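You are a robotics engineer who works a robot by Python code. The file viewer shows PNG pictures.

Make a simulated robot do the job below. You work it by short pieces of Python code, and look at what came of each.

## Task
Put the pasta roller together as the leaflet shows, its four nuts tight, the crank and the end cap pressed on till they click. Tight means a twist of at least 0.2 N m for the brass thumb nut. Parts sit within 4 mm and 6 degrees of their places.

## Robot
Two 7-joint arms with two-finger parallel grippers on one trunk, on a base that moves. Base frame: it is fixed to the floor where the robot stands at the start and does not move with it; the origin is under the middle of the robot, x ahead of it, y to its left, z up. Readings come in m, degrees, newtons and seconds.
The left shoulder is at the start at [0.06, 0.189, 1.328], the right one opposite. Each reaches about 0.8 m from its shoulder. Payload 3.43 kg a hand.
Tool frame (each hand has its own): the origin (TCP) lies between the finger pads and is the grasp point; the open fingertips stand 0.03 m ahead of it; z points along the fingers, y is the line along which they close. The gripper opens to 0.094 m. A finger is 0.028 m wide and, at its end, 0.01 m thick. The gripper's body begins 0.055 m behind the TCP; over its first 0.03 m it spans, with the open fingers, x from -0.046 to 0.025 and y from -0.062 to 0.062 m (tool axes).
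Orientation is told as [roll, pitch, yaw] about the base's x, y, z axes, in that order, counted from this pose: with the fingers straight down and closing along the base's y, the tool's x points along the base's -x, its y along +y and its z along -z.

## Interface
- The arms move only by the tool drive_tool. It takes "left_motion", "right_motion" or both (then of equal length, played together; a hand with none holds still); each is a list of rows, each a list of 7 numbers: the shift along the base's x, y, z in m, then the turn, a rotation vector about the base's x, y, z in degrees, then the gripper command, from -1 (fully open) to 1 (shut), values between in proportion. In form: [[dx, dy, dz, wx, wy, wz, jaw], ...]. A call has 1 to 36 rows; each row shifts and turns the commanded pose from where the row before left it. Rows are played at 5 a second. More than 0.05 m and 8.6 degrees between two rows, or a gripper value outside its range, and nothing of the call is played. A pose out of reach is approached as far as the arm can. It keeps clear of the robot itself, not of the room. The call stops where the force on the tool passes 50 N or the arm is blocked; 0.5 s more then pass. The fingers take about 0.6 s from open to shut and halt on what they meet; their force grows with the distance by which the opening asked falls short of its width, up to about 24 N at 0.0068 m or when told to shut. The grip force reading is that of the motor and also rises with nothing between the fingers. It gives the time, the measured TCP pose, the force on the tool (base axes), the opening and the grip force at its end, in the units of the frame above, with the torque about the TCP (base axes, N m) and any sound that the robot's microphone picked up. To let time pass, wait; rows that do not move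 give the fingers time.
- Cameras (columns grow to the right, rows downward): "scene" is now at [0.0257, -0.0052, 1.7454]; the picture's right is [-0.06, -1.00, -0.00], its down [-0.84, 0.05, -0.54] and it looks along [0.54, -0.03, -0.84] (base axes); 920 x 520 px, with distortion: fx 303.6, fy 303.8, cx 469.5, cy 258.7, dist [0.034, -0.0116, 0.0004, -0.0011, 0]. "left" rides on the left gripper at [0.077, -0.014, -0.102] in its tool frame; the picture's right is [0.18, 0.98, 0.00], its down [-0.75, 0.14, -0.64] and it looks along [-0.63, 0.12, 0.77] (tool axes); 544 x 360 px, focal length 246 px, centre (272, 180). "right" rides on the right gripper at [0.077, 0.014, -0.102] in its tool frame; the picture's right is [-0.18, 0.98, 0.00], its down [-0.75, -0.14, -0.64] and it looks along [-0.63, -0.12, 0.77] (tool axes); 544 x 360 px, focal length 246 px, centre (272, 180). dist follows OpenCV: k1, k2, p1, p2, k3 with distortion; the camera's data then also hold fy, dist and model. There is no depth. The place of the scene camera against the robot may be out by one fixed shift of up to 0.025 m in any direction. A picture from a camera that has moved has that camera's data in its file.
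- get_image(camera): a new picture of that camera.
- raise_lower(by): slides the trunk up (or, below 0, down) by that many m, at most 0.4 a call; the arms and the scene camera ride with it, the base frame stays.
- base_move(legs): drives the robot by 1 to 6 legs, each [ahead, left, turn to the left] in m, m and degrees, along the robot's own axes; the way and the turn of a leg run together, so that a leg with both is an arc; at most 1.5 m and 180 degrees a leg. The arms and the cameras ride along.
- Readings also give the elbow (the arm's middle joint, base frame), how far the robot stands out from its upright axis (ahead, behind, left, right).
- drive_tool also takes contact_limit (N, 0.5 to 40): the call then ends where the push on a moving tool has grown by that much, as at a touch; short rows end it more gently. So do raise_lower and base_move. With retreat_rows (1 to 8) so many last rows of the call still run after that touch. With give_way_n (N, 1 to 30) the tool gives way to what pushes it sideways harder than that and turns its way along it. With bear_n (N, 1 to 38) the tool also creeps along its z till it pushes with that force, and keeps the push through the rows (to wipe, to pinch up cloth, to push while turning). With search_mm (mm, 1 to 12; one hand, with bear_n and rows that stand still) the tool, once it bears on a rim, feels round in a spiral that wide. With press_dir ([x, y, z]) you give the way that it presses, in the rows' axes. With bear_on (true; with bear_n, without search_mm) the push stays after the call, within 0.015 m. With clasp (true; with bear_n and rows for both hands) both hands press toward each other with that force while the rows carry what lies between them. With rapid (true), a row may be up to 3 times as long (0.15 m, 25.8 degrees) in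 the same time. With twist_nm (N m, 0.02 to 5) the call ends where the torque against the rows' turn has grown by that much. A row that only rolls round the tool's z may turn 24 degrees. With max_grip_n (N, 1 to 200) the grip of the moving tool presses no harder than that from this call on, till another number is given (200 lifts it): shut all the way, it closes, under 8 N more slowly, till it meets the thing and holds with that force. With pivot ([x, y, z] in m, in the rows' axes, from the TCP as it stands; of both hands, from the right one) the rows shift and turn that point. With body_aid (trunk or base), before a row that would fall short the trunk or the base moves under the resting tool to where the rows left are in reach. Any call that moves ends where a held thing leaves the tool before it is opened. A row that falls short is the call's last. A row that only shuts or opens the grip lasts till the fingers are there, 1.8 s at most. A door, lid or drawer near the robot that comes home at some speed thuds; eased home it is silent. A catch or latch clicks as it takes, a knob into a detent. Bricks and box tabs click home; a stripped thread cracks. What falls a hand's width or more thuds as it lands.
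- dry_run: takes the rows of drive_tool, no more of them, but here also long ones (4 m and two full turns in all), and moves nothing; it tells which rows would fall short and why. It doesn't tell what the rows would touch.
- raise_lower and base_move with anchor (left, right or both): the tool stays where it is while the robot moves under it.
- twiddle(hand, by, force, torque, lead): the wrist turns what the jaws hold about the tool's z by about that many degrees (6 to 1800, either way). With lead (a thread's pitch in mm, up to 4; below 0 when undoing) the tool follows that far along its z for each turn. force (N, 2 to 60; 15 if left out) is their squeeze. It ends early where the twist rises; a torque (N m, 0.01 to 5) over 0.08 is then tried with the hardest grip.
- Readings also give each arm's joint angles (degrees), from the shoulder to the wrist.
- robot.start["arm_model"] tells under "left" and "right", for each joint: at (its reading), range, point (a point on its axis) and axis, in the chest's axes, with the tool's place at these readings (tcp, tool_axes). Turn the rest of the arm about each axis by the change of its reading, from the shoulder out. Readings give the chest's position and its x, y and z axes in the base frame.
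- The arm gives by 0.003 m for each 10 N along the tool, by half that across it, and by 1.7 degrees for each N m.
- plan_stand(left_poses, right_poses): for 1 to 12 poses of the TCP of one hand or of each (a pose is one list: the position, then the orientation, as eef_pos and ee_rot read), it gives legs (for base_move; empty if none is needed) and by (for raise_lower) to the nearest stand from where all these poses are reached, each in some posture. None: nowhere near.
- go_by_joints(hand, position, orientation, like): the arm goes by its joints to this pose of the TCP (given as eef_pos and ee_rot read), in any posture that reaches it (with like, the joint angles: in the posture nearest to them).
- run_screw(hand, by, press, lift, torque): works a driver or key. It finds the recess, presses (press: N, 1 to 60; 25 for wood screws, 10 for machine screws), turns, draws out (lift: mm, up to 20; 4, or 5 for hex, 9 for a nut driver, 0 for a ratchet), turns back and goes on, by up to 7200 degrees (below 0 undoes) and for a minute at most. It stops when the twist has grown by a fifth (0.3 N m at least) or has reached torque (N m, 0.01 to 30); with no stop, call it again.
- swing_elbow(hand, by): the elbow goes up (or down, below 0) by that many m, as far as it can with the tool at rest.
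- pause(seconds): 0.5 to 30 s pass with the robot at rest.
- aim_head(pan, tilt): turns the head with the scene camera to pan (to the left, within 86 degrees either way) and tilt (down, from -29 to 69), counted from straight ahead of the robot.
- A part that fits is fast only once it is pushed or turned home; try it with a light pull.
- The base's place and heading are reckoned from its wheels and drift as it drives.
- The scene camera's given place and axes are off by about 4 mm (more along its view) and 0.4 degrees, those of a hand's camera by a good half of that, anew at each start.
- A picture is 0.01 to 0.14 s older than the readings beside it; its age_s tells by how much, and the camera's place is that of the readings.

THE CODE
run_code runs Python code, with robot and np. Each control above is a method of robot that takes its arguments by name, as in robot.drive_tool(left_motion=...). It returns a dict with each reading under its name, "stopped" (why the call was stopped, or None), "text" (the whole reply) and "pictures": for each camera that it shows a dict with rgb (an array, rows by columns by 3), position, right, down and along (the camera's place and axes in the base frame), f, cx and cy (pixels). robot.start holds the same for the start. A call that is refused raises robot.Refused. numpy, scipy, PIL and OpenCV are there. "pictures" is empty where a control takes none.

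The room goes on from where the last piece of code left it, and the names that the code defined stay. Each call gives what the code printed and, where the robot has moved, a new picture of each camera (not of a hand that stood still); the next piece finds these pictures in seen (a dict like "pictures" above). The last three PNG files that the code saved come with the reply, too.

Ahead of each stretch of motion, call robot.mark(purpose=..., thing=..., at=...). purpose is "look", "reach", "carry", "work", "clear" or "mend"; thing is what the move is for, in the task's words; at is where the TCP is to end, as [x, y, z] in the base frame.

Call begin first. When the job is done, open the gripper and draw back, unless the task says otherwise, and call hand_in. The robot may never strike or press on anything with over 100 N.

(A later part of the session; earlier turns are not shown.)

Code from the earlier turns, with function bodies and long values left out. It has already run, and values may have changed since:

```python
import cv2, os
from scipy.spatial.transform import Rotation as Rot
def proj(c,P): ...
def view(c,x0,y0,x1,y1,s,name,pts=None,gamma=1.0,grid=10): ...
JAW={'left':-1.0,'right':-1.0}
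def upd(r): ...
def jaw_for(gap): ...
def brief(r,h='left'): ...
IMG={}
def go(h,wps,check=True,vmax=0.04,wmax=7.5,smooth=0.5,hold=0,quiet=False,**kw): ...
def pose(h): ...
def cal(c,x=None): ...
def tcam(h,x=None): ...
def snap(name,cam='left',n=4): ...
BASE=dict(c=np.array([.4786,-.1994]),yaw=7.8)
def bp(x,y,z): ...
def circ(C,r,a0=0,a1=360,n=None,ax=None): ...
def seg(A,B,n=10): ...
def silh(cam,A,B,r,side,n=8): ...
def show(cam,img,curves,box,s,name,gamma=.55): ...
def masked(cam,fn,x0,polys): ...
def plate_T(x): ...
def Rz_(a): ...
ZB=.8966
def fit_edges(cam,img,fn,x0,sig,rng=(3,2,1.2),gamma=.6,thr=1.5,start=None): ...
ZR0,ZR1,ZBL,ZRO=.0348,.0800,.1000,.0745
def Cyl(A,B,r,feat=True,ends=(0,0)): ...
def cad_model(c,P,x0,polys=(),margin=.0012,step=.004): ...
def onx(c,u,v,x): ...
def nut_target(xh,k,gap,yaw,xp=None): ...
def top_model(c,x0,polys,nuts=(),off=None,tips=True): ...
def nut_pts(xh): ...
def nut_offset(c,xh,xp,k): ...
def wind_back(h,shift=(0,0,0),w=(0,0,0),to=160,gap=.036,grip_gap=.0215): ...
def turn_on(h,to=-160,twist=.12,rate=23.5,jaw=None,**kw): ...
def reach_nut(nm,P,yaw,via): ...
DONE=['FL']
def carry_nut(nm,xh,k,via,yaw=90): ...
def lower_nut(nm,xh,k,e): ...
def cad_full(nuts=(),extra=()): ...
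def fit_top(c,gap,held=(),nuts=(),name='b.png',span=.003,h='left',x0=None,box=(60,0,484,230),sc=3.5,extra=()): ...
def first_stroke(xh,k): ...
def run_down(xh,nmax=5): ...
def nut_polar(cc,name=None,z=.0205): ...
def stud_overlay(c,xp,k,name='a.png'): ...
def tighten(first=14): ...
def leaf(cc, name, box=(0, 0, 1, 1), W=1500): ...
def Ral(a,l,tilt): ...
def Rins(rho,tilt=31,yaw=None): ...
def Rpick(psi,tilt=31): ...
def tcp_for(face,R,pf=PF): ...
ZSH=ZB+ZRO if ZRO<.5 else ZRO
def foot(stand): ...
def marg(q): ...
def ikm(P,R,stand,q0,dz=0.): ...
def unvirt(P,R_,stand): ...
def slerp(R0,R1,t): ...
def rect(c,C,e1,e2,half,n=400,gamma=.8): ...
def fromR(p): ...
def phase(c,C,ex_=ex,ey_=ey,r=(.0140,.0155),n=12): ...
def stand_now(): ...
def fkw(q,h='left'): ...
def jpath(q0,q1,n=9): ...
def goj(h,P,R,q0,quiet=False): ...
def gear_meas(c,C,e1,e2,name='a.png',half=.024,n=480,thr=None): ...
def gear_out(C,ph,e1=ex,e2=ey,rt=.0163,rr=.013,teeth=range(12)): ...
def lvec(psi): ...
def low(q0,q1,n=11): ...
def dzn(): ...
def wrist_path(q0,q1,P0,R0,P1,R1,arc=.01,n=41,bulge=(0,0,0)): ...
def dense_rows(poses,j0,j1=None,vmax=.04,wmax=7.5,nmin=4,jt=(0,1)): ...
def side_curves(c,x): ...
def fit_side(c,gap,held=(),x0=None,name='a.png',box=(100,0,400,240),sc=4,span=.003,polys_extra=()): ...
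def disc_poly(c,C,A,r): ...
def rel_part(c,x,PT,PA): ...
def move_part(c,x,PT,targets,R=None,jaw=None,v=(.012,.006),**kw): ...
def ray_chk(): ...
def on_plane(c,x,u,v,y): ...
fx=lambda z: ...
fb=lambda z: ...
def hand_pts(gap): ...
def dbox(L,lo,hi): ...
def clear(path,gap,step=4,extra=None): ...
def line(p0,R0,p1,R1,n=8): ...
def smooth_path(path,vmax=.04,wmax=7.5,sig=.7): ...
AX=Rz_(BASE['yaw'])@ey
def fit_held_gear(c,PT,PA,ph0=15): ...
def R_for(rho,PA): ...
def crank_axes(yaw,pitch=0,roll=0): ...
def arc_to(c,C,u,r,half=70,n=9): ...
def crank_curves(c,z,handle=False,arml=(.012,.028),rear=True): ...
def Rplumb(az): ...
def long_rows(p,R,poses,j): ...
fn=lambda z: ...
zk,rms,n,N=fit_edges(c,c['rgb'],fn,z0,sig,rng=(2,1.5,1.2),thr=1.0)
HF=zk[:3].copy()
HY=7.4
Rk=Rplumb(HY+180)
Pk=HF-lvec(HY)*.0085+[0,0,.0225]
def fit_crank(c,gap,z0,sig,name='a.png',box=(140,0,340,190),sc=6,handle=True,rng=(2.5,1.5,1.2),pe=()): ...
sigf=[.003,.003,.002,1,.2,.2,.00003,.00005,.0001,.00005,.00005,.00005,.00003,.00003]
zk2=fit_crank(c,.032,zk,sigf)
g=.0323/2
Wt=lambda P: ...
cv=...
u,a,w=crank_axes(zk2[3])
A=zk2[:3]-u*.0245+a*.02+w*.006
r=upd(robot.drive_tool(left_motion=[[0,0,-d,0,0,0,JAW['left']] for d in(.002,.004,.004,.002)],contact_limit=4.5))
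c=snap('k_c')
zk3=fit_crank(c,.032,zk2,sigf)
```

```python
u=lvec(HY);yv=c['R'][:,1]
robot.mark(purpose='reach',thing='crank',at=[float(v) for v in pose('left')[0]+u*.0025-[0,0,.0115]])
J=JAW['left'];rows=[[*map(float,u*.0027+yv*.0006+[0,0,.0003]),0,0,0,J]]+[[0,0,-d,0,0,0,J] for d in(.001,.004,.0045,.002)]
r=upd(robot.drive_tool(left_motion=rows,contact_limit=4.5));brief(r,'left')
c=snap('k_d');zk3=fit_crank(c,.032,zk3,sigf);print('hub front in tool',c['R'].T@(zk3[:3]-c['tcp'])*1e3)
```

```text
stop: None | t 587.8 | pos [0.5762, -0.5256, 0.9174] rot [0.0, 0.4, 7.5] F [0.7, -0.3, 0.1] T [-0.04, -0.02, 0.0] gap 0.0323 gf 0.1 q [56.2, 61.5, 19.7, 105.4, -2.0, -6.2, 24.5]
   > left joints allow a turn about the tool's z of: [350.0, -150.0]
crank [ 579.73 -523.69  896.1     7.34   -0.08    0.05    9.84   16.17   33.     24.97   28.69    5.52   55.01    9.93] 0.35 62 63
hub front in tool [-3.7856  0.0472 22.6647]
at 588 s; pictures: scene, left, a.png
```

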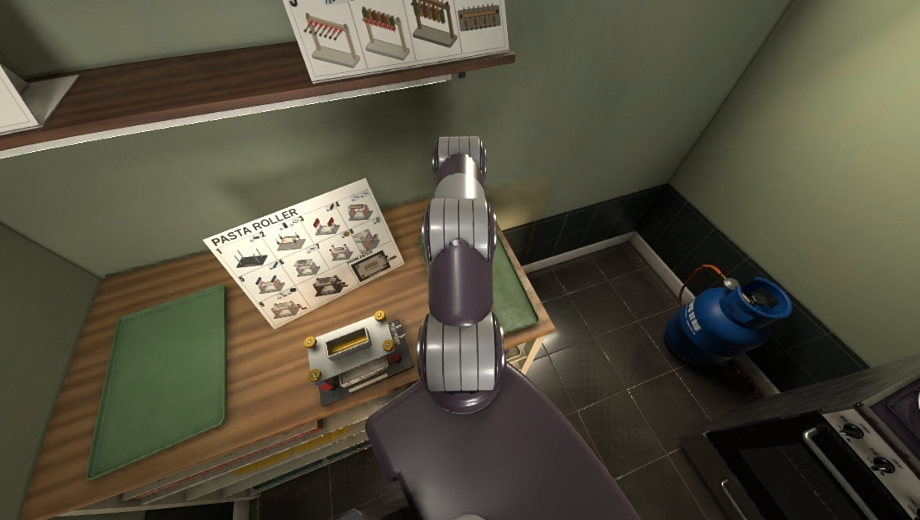

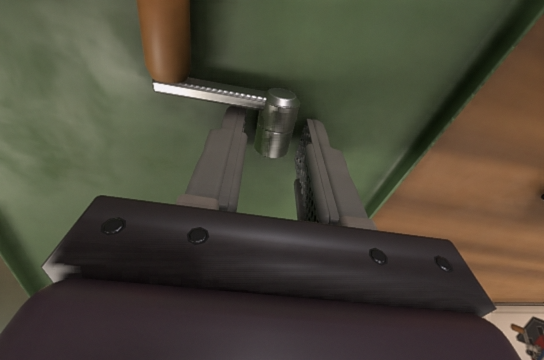

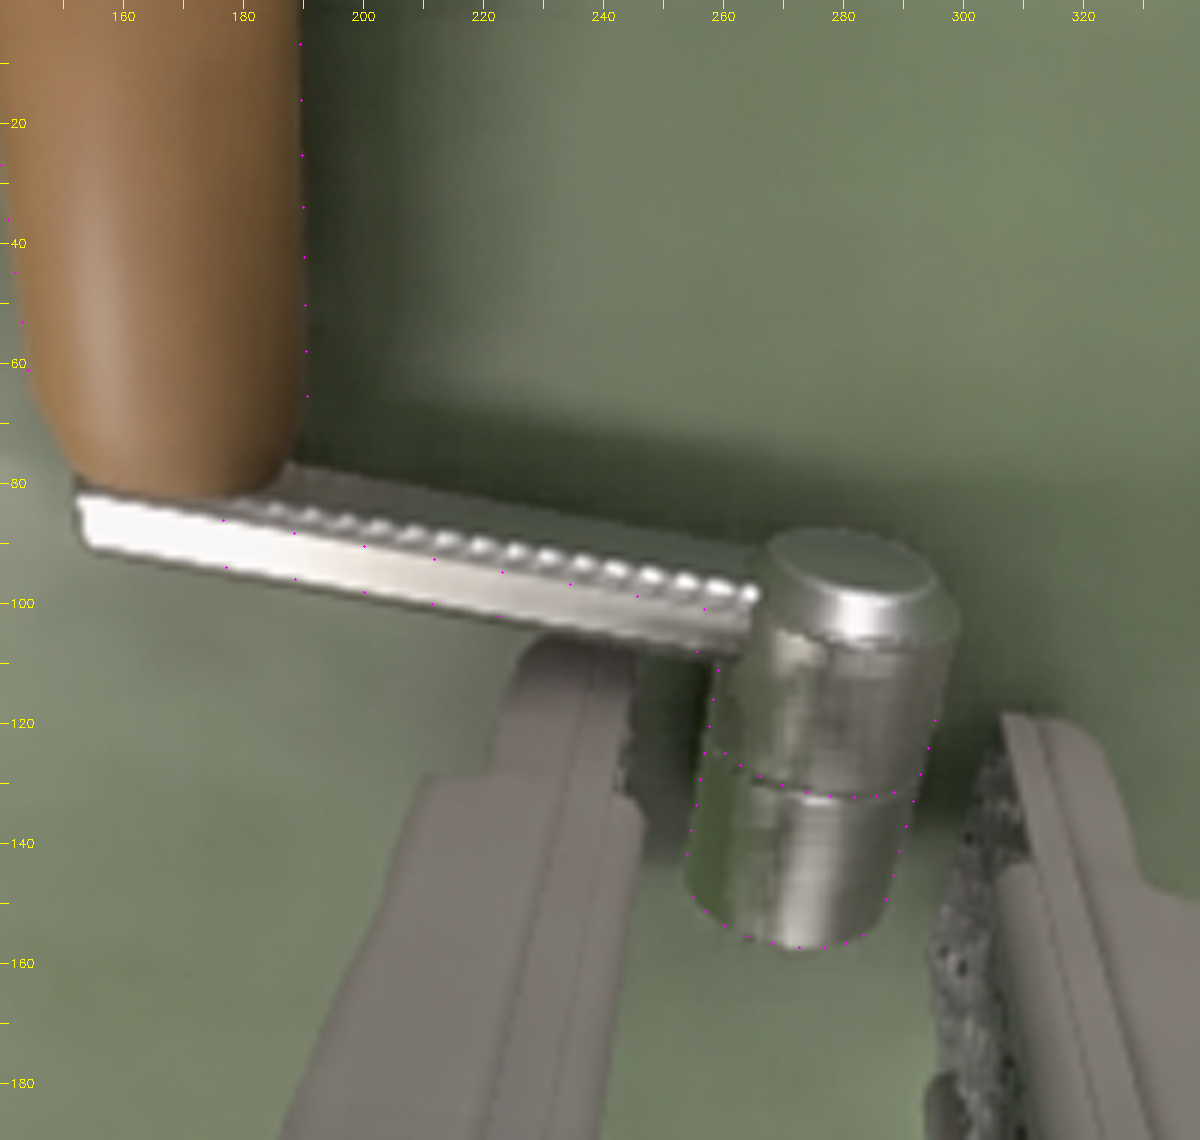

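```python
J=JAW['left'];rows=[[*map(float,-u*.0022),0,0,0,J]]*2+[[0,0,0,0,0,0,1]]
r=upd(robot.drive_tool(left_motion=rows));JAW['left']=1;brief(r,'left')
c0=snap('k_e');zk4=fit_crank(c0,r['left_finger_gap']+.002,zk3,sigf);KT=c0['R'].T@(zk4[:3]-c0['tcp']);print('hub front in tool',KT*1e3)
```

```text
stop: None | t 589.0 | pos [0.5724, -0.5253, 0.9177] rot [0.0, 0.3, 7.5] F [0.1, 0.2, -0.5] T [0.01, 0.0, 0.02] gap 0.0194 gf 24.5 q [55.7, 61.1, 20.3, 106.1, -1.2, -7.2, 24.2]
   > left joints allow a turn about the tool's z of: [350.0, -140.0]
crank [ 579.68 -524.88  895.61    7.63   -0.15    0.1     9.84   16.15   33.     24.97   28.69    5.52   55.01    9.93] 0.39 50 54
hub front in tool [-6.9643  0.2408 22.5445]
at 589 s; pictures: scene, left, a.png
```

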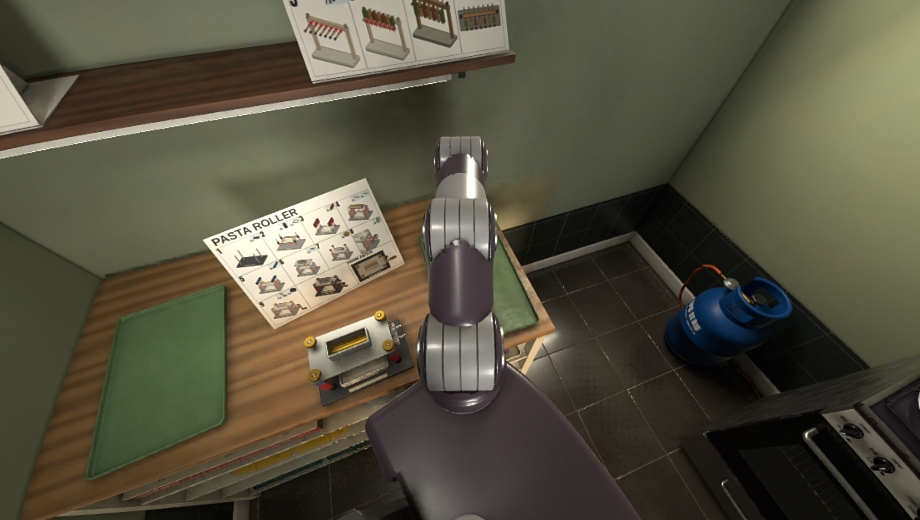

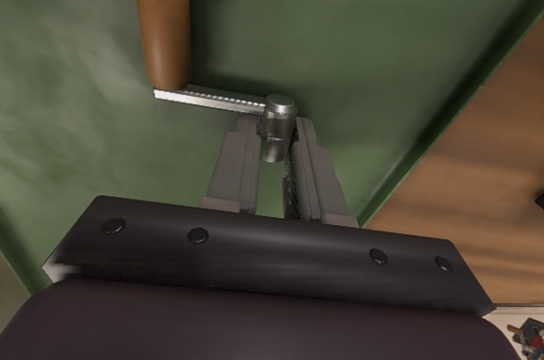

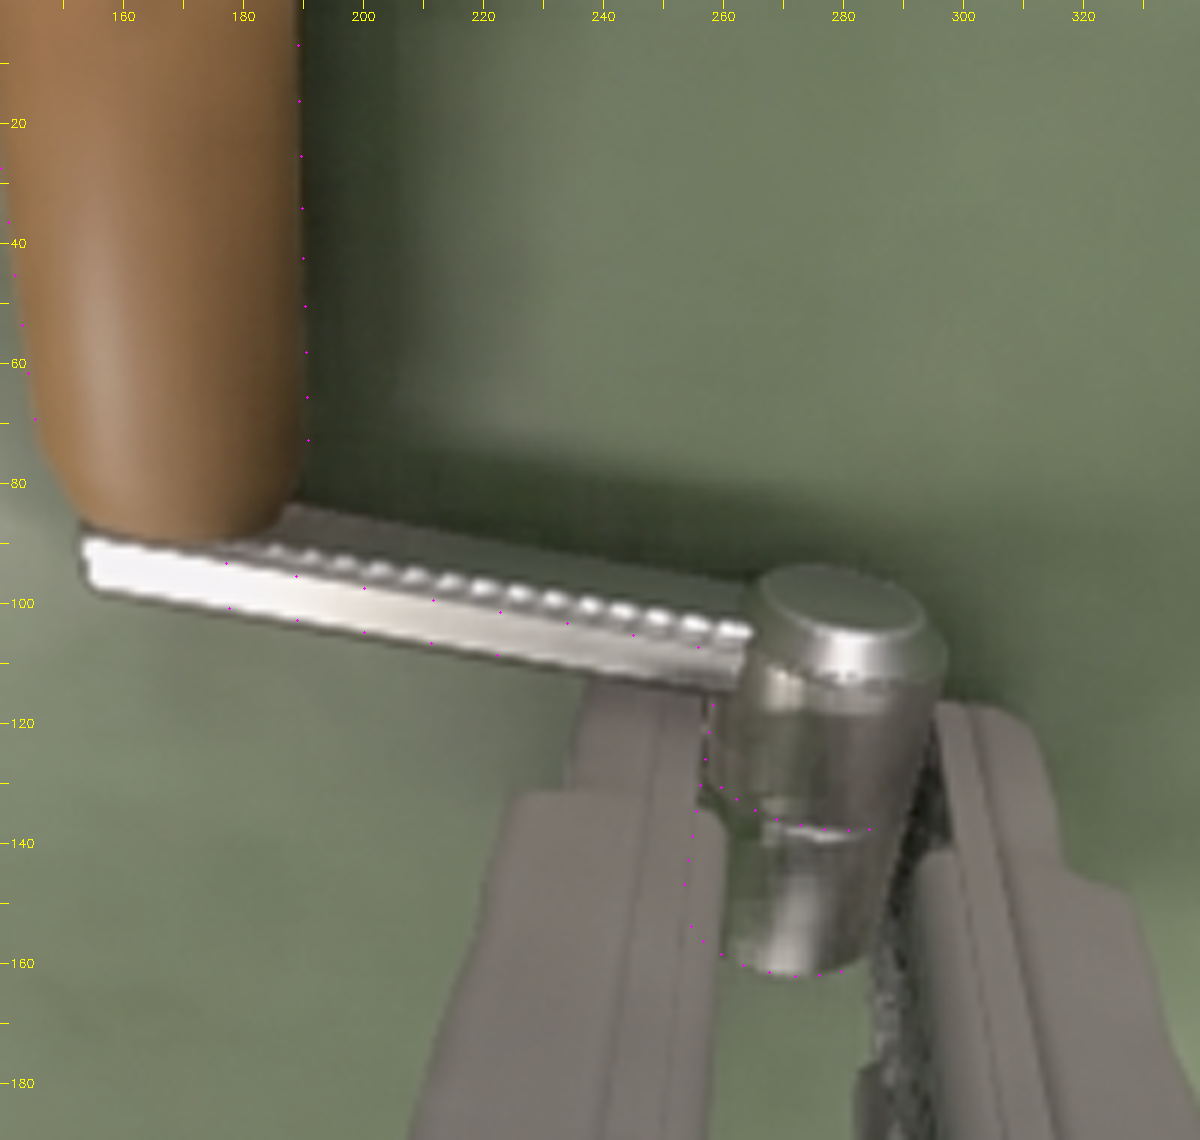

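```python
KA=c0['R'].T@crank_axes(zk4[3])[0];print(KA)
Rc_=Rplumb(BASE['yaw']+270);a=Rc_@KA;Rc_=Rot.from_rotvec(np.cross(a,AX)).as_matrix()@Rc_
Pc=bp(-.0155,-.150,ZSH)-Rc_@KT;p,R=pose('left')
robot.mark(purpose='carry',thing='crank',at=[float(v) for v in bp(-.0155,-.117,ZSH)-Rc_@KT])
r=go('left',[(p+[0,0,.035],R,None,.02),(Pc-AX*.03+[.01,0,.003],slerp(R,Rc_,.92),None),(Pc,Rc_,None,.015)])
c=snap('k_f');x0=np.array([*BASE['c'],BASE['yaw'],ZB,0,0])
GEARS=[Cyl([a_,-.109,ZRO],[a_,-.095,ZRO],.0163,feat=False) for a_ in(-.015,.015)]
show(c,c['rgb'],cad_model(c,cad_full(DONE,GEARS),x0)(x0),(60,0,484,260),3.3,'a.png',gamma=.7)
```

```text
[-1.      0.0007 -0.004 ]
stop: None | t 592.9 | pos [0.4795, -0.3665, 0.9944] rot [-0.2, 0.4, 96.9] F [0.5, 1.0, 0.0] T [0.03, 0.01, 0.02] gap 0.0194 gf 24.6 q [93.2, 42.4, 28.8, 128.3, -1.2, -19.6, 76.0]
   > left joints allow a turn about the tool's z of: [240.0, -90.0]
at 593 s; pictures: scene, left, a.png
```

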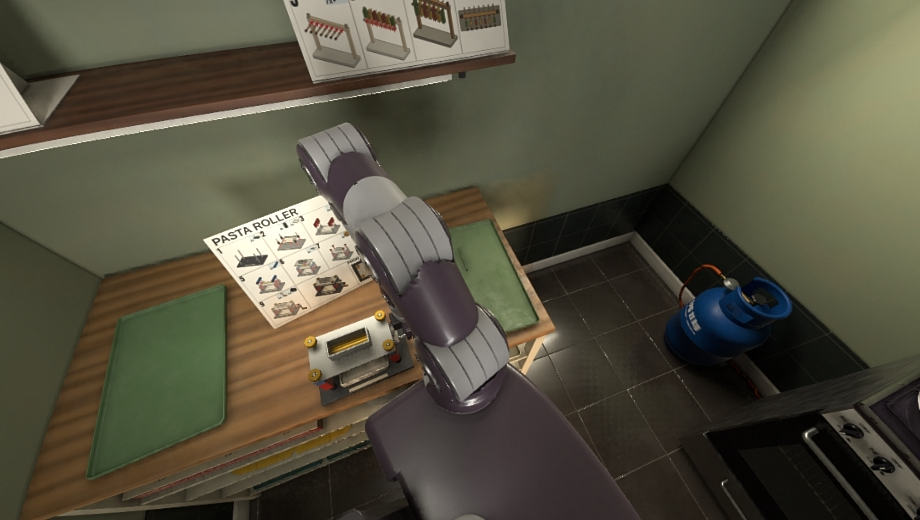

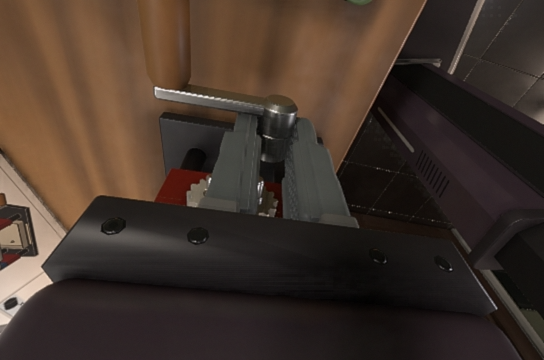

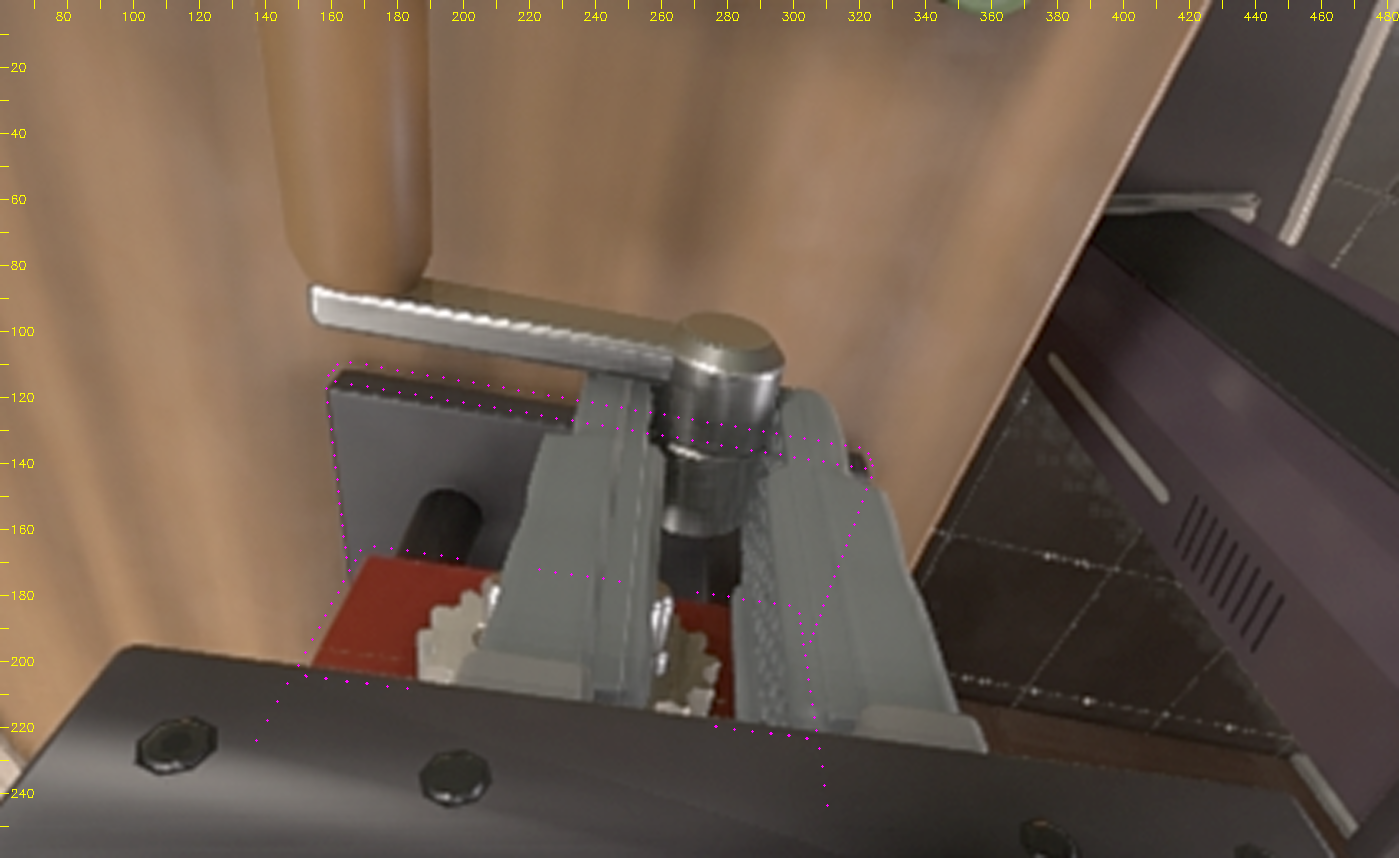

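```python
def top_curves(c,x,gph=(7,9.5),gears=True):
    O,R=plate_T(x);W=lambda p:O+np.array(p)@R.T
    L=[((-.054,-.095,ZR0),(.054,-.095,ZR0),40),((.0558,-.095,ZR0+.002),(.0558,-.095,ZR1-.002),16),((-.0558,-.095,ZR0+.002),(-.0558,-.095,ZR1-.002),16),
       ((-.072,-.11955,0),(.072,-.11955,0),40),((.07445,-.117,0),(.07445,-.06,0),16),((-.07445,-.117,0),(-.07445,-.06,0),16),((.036,-.095,.0695),(.054,-.095,.0695),8)]
    out=[seg(W(a),W(b),n) for a,b,n in L]
    for s in(-1,1): out.append(silh(c,W((.042,-.085,.003)),W((.042,-.085,.022)),.0095,s,8))
    if gears:
        for a,ph,ks in((.0148,gph[1],(11,0,1,10,9)),(-.0152,gph[0],(6,7,8,5))):
            for k in ks:
                t=np.radians(ph+30*k);u=np.array([np.cos(t),0,np.sin(t)]);w=np.array([-np.sin(t),0,np.cos(t)]);C=np.array([a,-.109,.0741])
                out.append(seg(W(C+.0163*u-.0004*w),W(C+.0163*u+.0004*w),3))
    return out
def held_polys(c,gap):
    tc=tcam('left');polys=[]
    for s in(-1,1):
        g=gap/2;P=[[x,s*y,z] for x in(-.0155,.0155) for y,z in((g-.0005,.031),(g+.011,.031),(g+.018,.006),(g+.027,-.05),(g-.0005,-.05))]
        polys.append(cv2.convexHull(proj(tc,P).astype(np.float32))[:,0])
    return polys+[np.array([[94,193],[456,237],[498,312],[544,345],[544,360],[0,360],[0,325],[38,266]],np.float32)]
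def fit_down(c,gap,x0,pe=(),name='a.png',box=(130,80,350,230),sc=6,sz=.0015):
    polys=held_polys(c,gap)+list(pe);x0=np.array(x0,float);x=x0
    for rg in((3,2),(1.8,1.3,1.1)):
        F=masked(c,lambda z:top_curves(c,z),x,polys);x,rms,n,N=fit_edges(c,c['rgb'],F,x0,[.004,.004,.5,sz,.15,.15],rng=rg,start=x,thr=1.)
    print('down',(x[:6]*[1000,1000,1,1000,1,1]).round(2),round(rms,2),n,N)
    O,R=plate_T(x);tips=[circ(O+R@[a,-.127,.0741],.0028,ax=(R[:,0],R[:,2]),n=12) for a in(-.0152,.0148)]
    if name: show(c,c['rgb'],F(x)+tips,box,sc,name,gamma=.6)
    return x
hubp=np.float32([[255,92],[300,92],[298,165],[255,165]]);armp=np.float32([[150,82],[265,95],[265,118],[150,101]])
for sz in(.0005,.005):
    xd=fit_down(c,.0194,[.478,-.2085,7.05,ZB,0,0],[hubp,armp],sz=sz);rel_part(c,xd,KT,KA)
view(c,235,150,300,222,13,'b.png',gamma=.55)
```

```text
down [ 477.61 -208.1     7.04  897.23   -0.1    -0.12] 0.29 66 80
part face (plate mm) [ -18.05 -150.07   74.63] axis lean x,z deg [0.01 0.08]
down [ 477.32 -208.52    7.16  898.07    0.      0.06] 0.24 65 80
part face (plate mm) [ -18.24 -149.49   74.07] axis lean x,z deg [ 0.13 -0.05]
at 593 s; pictures: a.png, b.png
```

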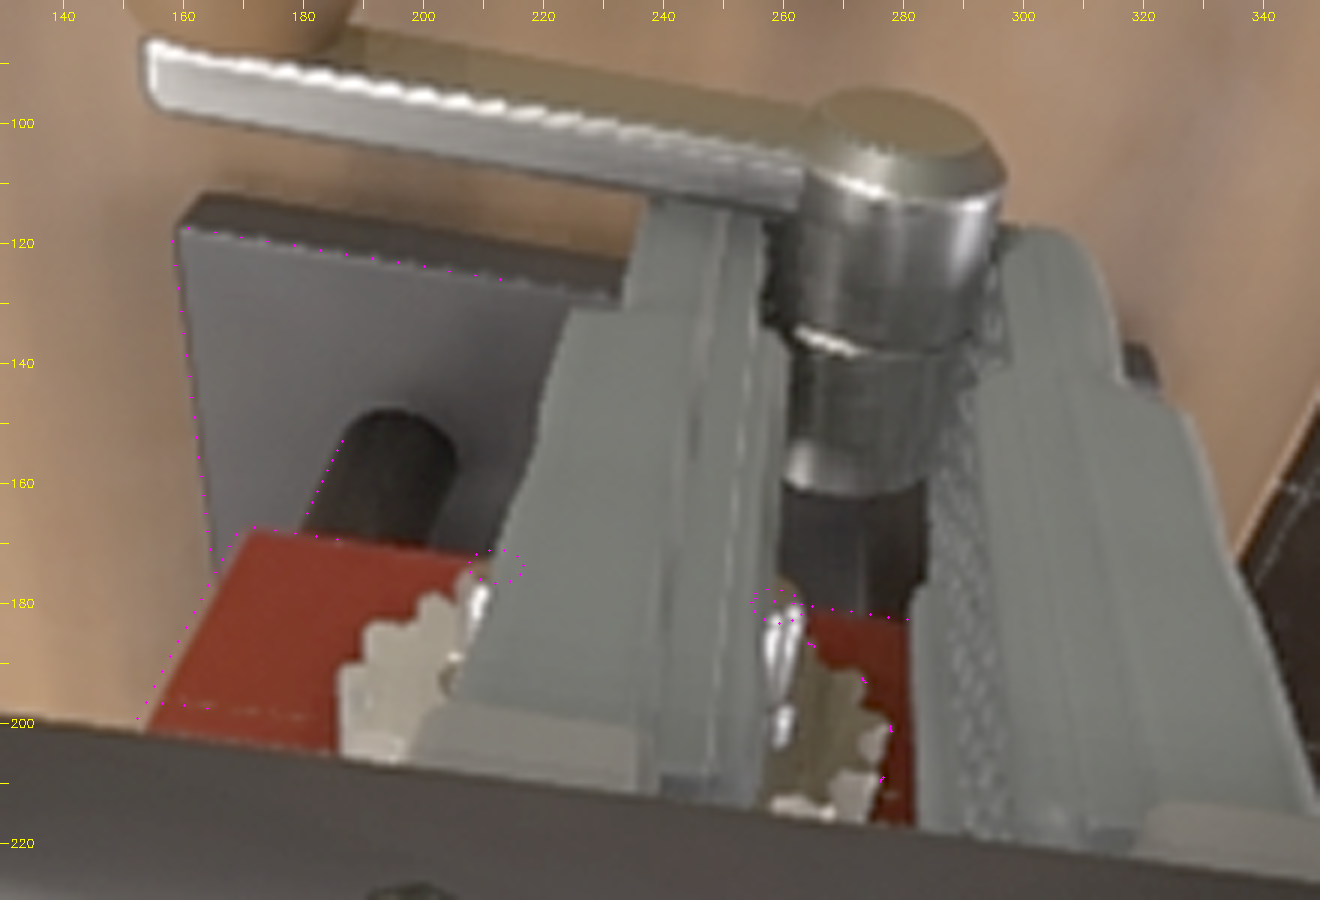

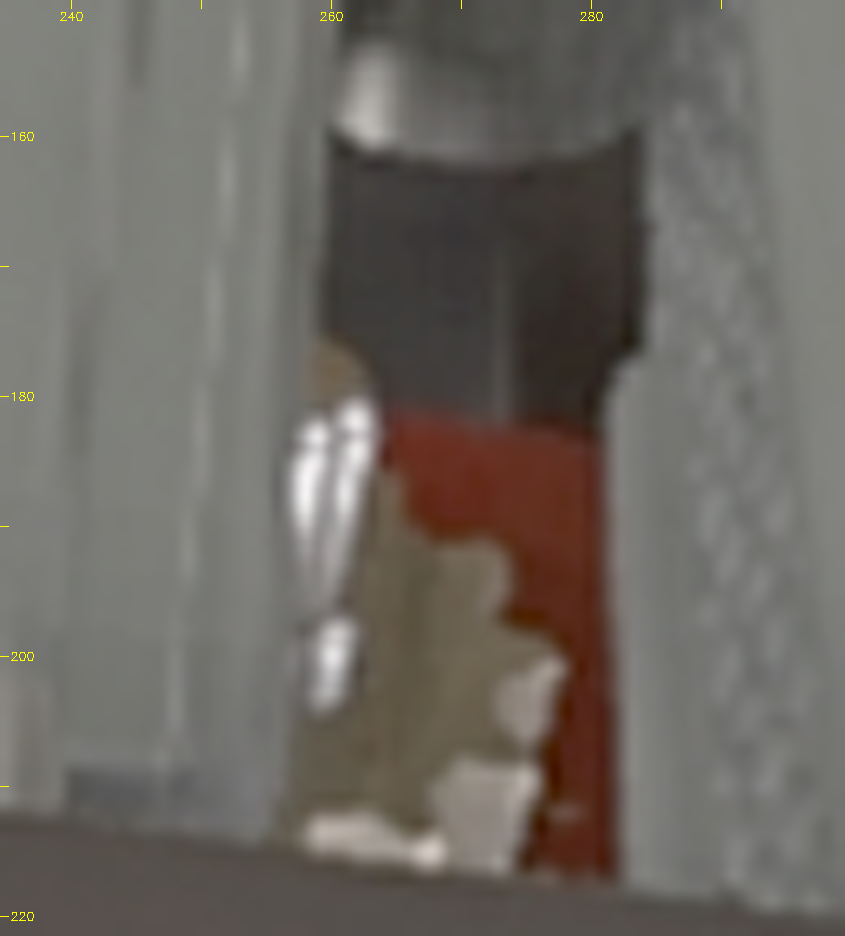

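```python
r=move_part(c,xd,KT,[(-.0151,-.142,.0742),(-.0151,-.133,.0742)],v=(.005,.004))
c=snap('k_g');xd=fit_down(c,.0194,[*xd[:3],.8977,0,0],[hubp,armp],sz=.002);rel_part(c,xd,KT,KA)
view(c,235,130,300,215,12,'b.png',gamma=.55)
```

```text
stop: None | t 595.0 | pos [0.4824, -0.3501, 0.9955] rot [-0.2, 0.5, 96.8] F [-0.7, 0.9, -0.3] T [0.03, 0.01, 0.0] gap 0.0194 gf 23.0 q [97.0, 42.3, 28.1, 127.4, -1.3, -17.8, 72.3]
   > left joints allow a turn about the tool's z of: [240.0, -100.0]
down [ 478.75 -206.22    6.99  897.51    0.02   -0.61] 0.43 60 60
part face (plate mm) [ -13.53 -134.62   75.82] axis lean x,z deg [0.05 0.09]
at 595 s; pictures: scene, left, a.png, b.png
```

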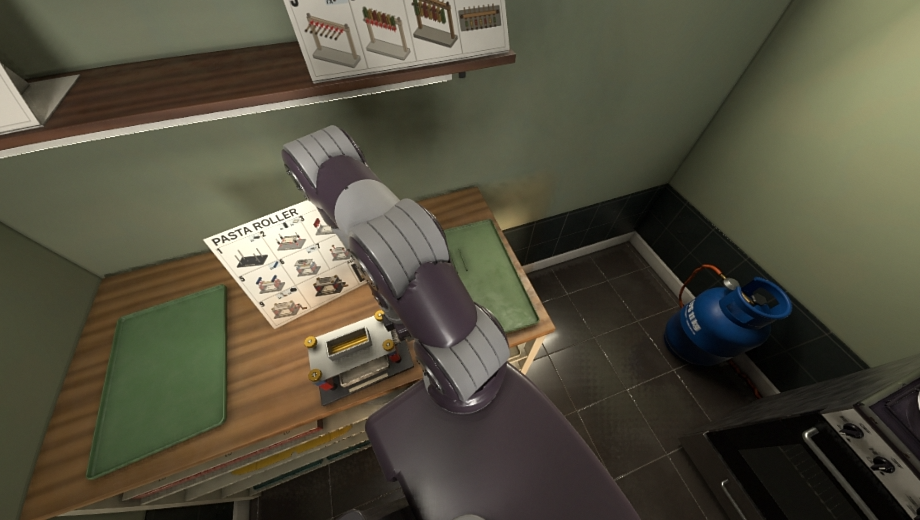

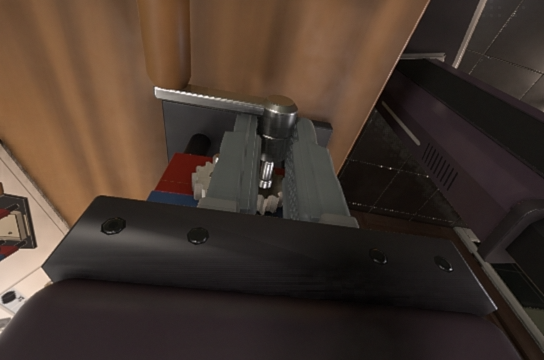

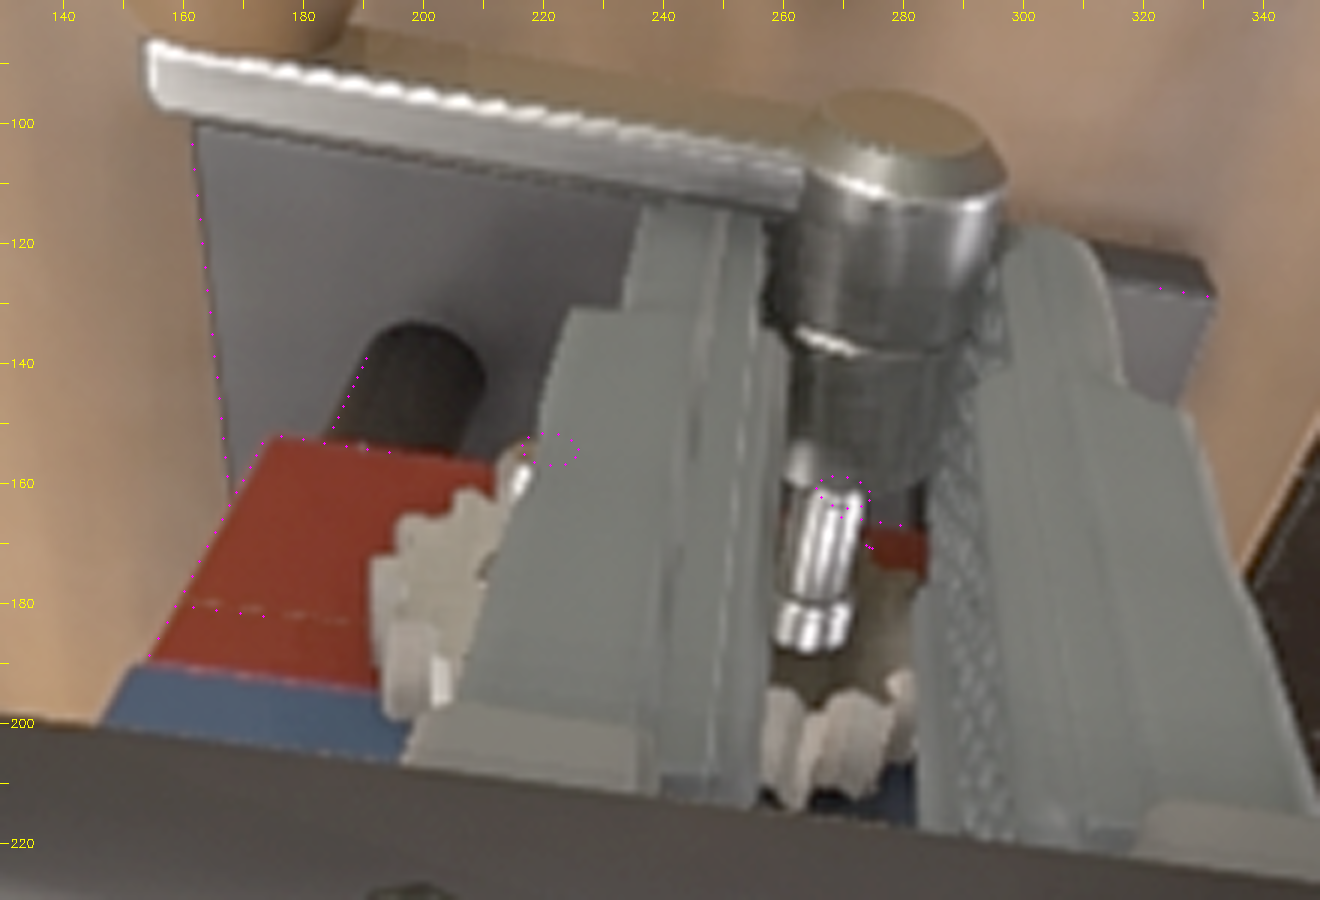

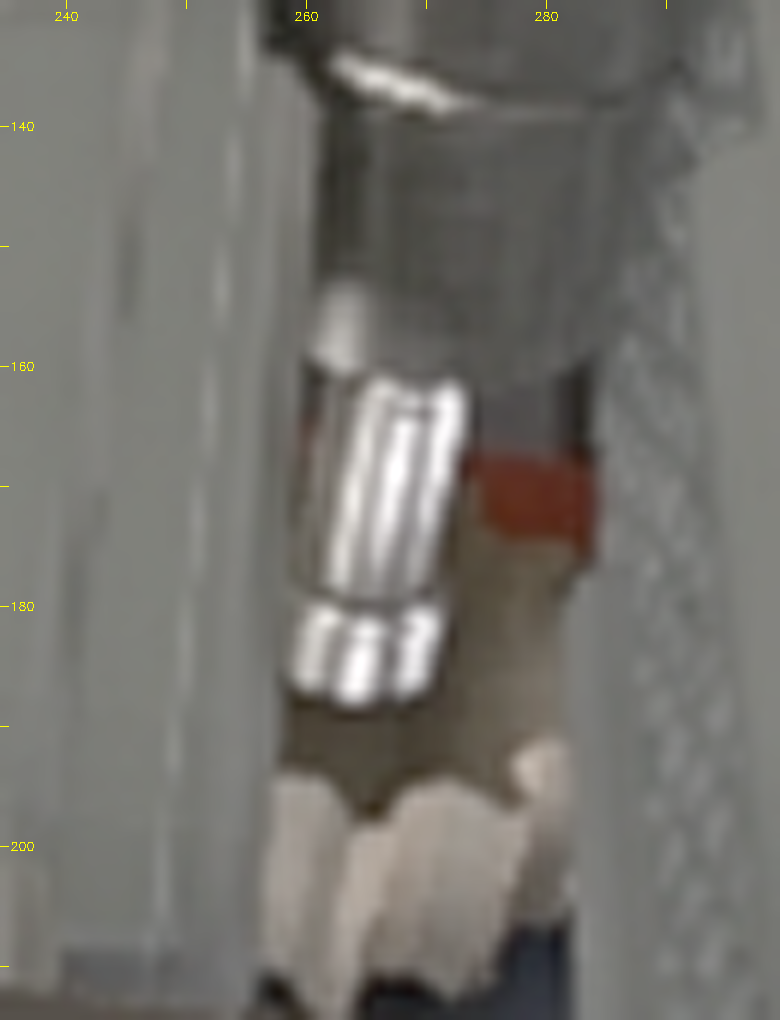

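```python
def shaft_curves(c,z):
    # z: lateral, depth (down), distance hub front -> shoulder; in the tool frame
    R=c['R'];u=R@KA;yv=R[:,1];dn=np.cross(u,yv);dn*=np.sign(-dn[2]);S=c['tcp']+R@KT+z[0]*yv+z[1]*dn+z[2]*u
    o=[silh(c,S-u*.012,S-u*.002,z[3],s,8) for s in(-1,1)]+[silh(c,S+u*.0015,S+u*.005,.005,s,4) for s in(-1,1)]
    return o,S,u
cv,S,u=shaft_curves(c,[0,0,.020,.0035]);print(np.round(proj(c,[S-u*.012,S+u*.003]),1), 'tool y in plate x:',(Rz_(7).T@c['R'][:,1]).round(2))
show(c,c['rgb'],cv+crank_curves(c,[*(c['tcp']+c['R']@KT),np.degrees(np.arctan2(u[1],u[0])),0,0,*zk4[6:]])[:4],(245,125,300,205),13,'a.png',gamma=.5)
I=c['rgb'].astype(float)
for v in(164,168,172,176,184): print(v,[int(I[v,x].mean()) for x in range(256,278)])
# refit with the block's true offset and fixed tilts, on both pictures
def top_curves(c,x,gph=(7,9.5),gears=True):
    O,R=plate_T(x);W=lambda p:O+np.array(p)@R.T
    L=[((-.054,-.095,ZR0),(.052,-.095,ZR0),40),((.0545,-.095,ZR0+.002),(.0545,-.095,ZR1-.002),16),((.03,-.095,ZR1),(.052,-.095,ZR1),10),
       ((-.072,-.11955,0),(.072,-.11955,0),40),((.07445,-.117,0),(.07445,-.06,0),16),((-.07445,-.117,0),(-.07445,-.06,0),24),((.036,-.095,.0695),(.052,-.095,.0695),8)]
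    return [seg(W(a),W(b),n) for a,b,n in L]
def held_polys(c,gap):
    return [np.float32([[233,105],[260,105],[262,225],[192,225],[221,130]]),np.float32([[283,112],[313,116],[319,141],[330,146],[356,235],[279,235]]),np.array([[94,193],[456,237],[498,312],[544,345],[544,360],[0,360],[0,325],[38,266]],np.float32)]
for k,f in(('k_f',None),('k_g','b.png')):
    cc=cal(IMG[k]);x_=fit_down(cc,.0194,[.478,-.2075,7.05,.8975,0,0],[hubp,armp],sz=.004,name=f);rel_part(cc,x_,KT,KA)
```

```text
[[267.2 163.2]
 [263.3 181.6]] tool y in plate x: [-1.  0. -0.]
164 [65, 48, 51, 50, 23, 28, 60, 51, 80, 152, 156, 111, 127, 114, 82, 167, 239, 124, 26, 28, 28, 28]
168 [62, 47, 48, 41, 33, 65, 60, 77, 152, 186, 137, 224, 246, 128, 137, 236, 129, 25, 16, 22, 22, 21]
172 [58, 50, 50, 35, 50, 59, 62, 134, 210, 128, 170, 236, 132, 108, 187, 111, 33, 25, 28, 19, 17, 18]
176 [56, 54, 54, 45, 49, 45, 103, 186, 116, 99, 148, 99, 77, 117, 90, 38, 19, 25, 27, 27, 26, 28]
184 [60, 57, 52, 81, 143, 156, 94, 107, 208, 237, 135, 59, 127, 218, 143, 47, 19, 26, 30, 33, 35, 39]
down [ 477.27 -208.96    6.96  898.9    -0.01    0.06] 0.18 69 69
part face (plate mm) [ -17.62 -149.15   73.2 ] axis lean x,z deg [-0.07 -0.03]
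down [ 479.36 -205.46    6.98  896.73    0.18   -0.12] 0.32 74 74
part face (plate mm) [ -14.83 -135.01   77.  ] axis lean x,z deg [ 0.05 -0.12]
at 595 s; pictures: a.png, b.png
```

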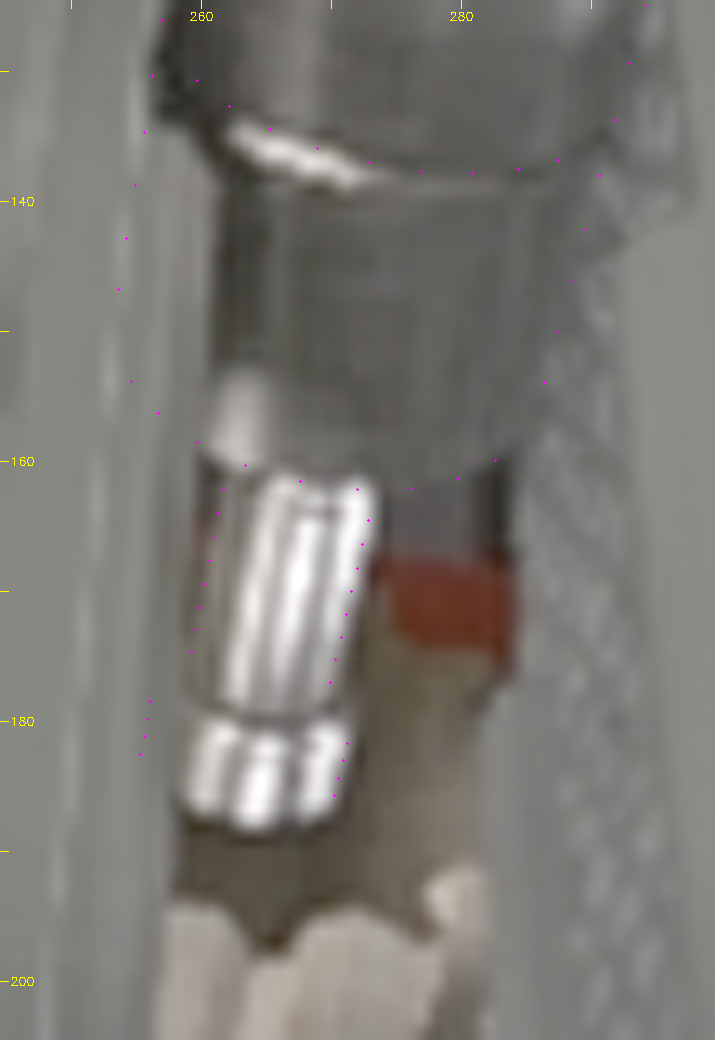

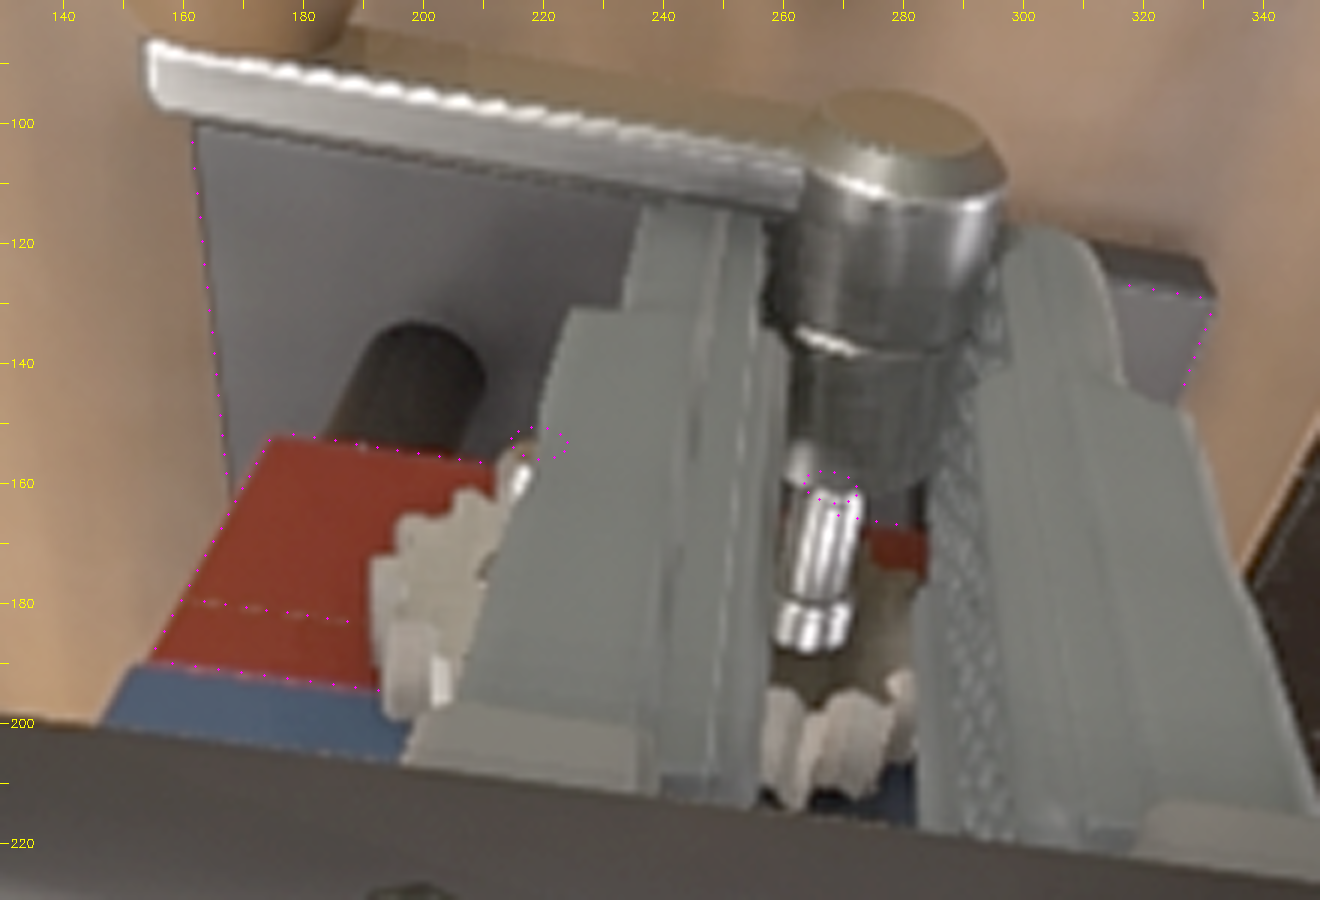

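```python
def plate_only(c,x):
    O,R=plate_T(x);W=lambda p:O+np.array(p)@R.T;bx,by=x[6:8]
    L=[((-.072,-.11955,0),(.072,-.11955,0),70),((.07445,-.118,0),(.07445,-.06,0),30),((-.07445,-.118,0),(-.07445,-.06,0),50),
       ((-.054,-.095+by,ZR0),(.052,-.095+by,ZR0),40),((.0558+bx,-.095+by,ZR0+.002),(.0558+bx,-.095+by,ZR1-.002),16),((.03,-.095+by,ZR1),(.052,-.095+by,ZR1),10),((.036,-.095+by,.0695),(.052,-.095+by,.0695),8)]
    return [seg(W(a),W(b),n) for a,b,n in L]
polys=[np.float32([[233,105],[260,105],[262,225],[192,225],[221,130]]),np.float32([[283,112],[311,116],[317,141],[328,146],[356,235],[279,235]]),held_polys(c,0)[2],hubp,np.float32([[150,82],[265,95],[265,116],[150,99]])]
for k,f in(('k_f','a.png'),('k_g','b.png')):
    cc=cal(IMG[k]);x0=[.478,-.2075,7.05,.8975,0,0,-.0013,0];x_=np.array(x0) if k=='k_g' else np.array([.4773,-.2085,7.05,.898,0,0,-.0013,0])
    if k=='k_g': x_[:4]=[.479,-.206,7,.8972]
    F=masked(cc,lambda z:plate_only(cc,z),x_,polys);x_,rms,n,N=fit_edges(cc,cc['rgb'],F,x0,[.004,.004,.5,.004,.1,.1,.001,.001],rng=(1.6,1.3,1.1),start=x_,thr=.8)
    print(k,(x_*[1e3,1e3,1,1e3,1,1,1e3,1e3]).round(2),round(rms,2),n,N,'tcp',cc['tcp']);rel_part(cc,x_,KT,KA)
    show(cc,cc['rgb'],F(x_),(145,85,345,215),7,f,gamma=.6)
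```

```text
k_f [ 477.31 -208.76    7.06  898.43   -0.01    0.05   -1.32    0.19] 0.17 94 94 tcp [ 0.4789 -0.3659  0.9947]
part face (plate mm) [ -17.93 -149.3    73.67] axis lean x,z deg [ 0.03 -0.03]
k_g [ 480.77 -206.67    6.35  896.49    0.03    0.1    -1.87    1.77] 0.28 117 118 tcp [ 0.4819 -0.3483  0.9959]
part face (plate mm) [ -14.91 -133.96   76.91] axis lean x,z deg [-0.59 -0.01]
at 595 s; pictures: a.png, b.png
```

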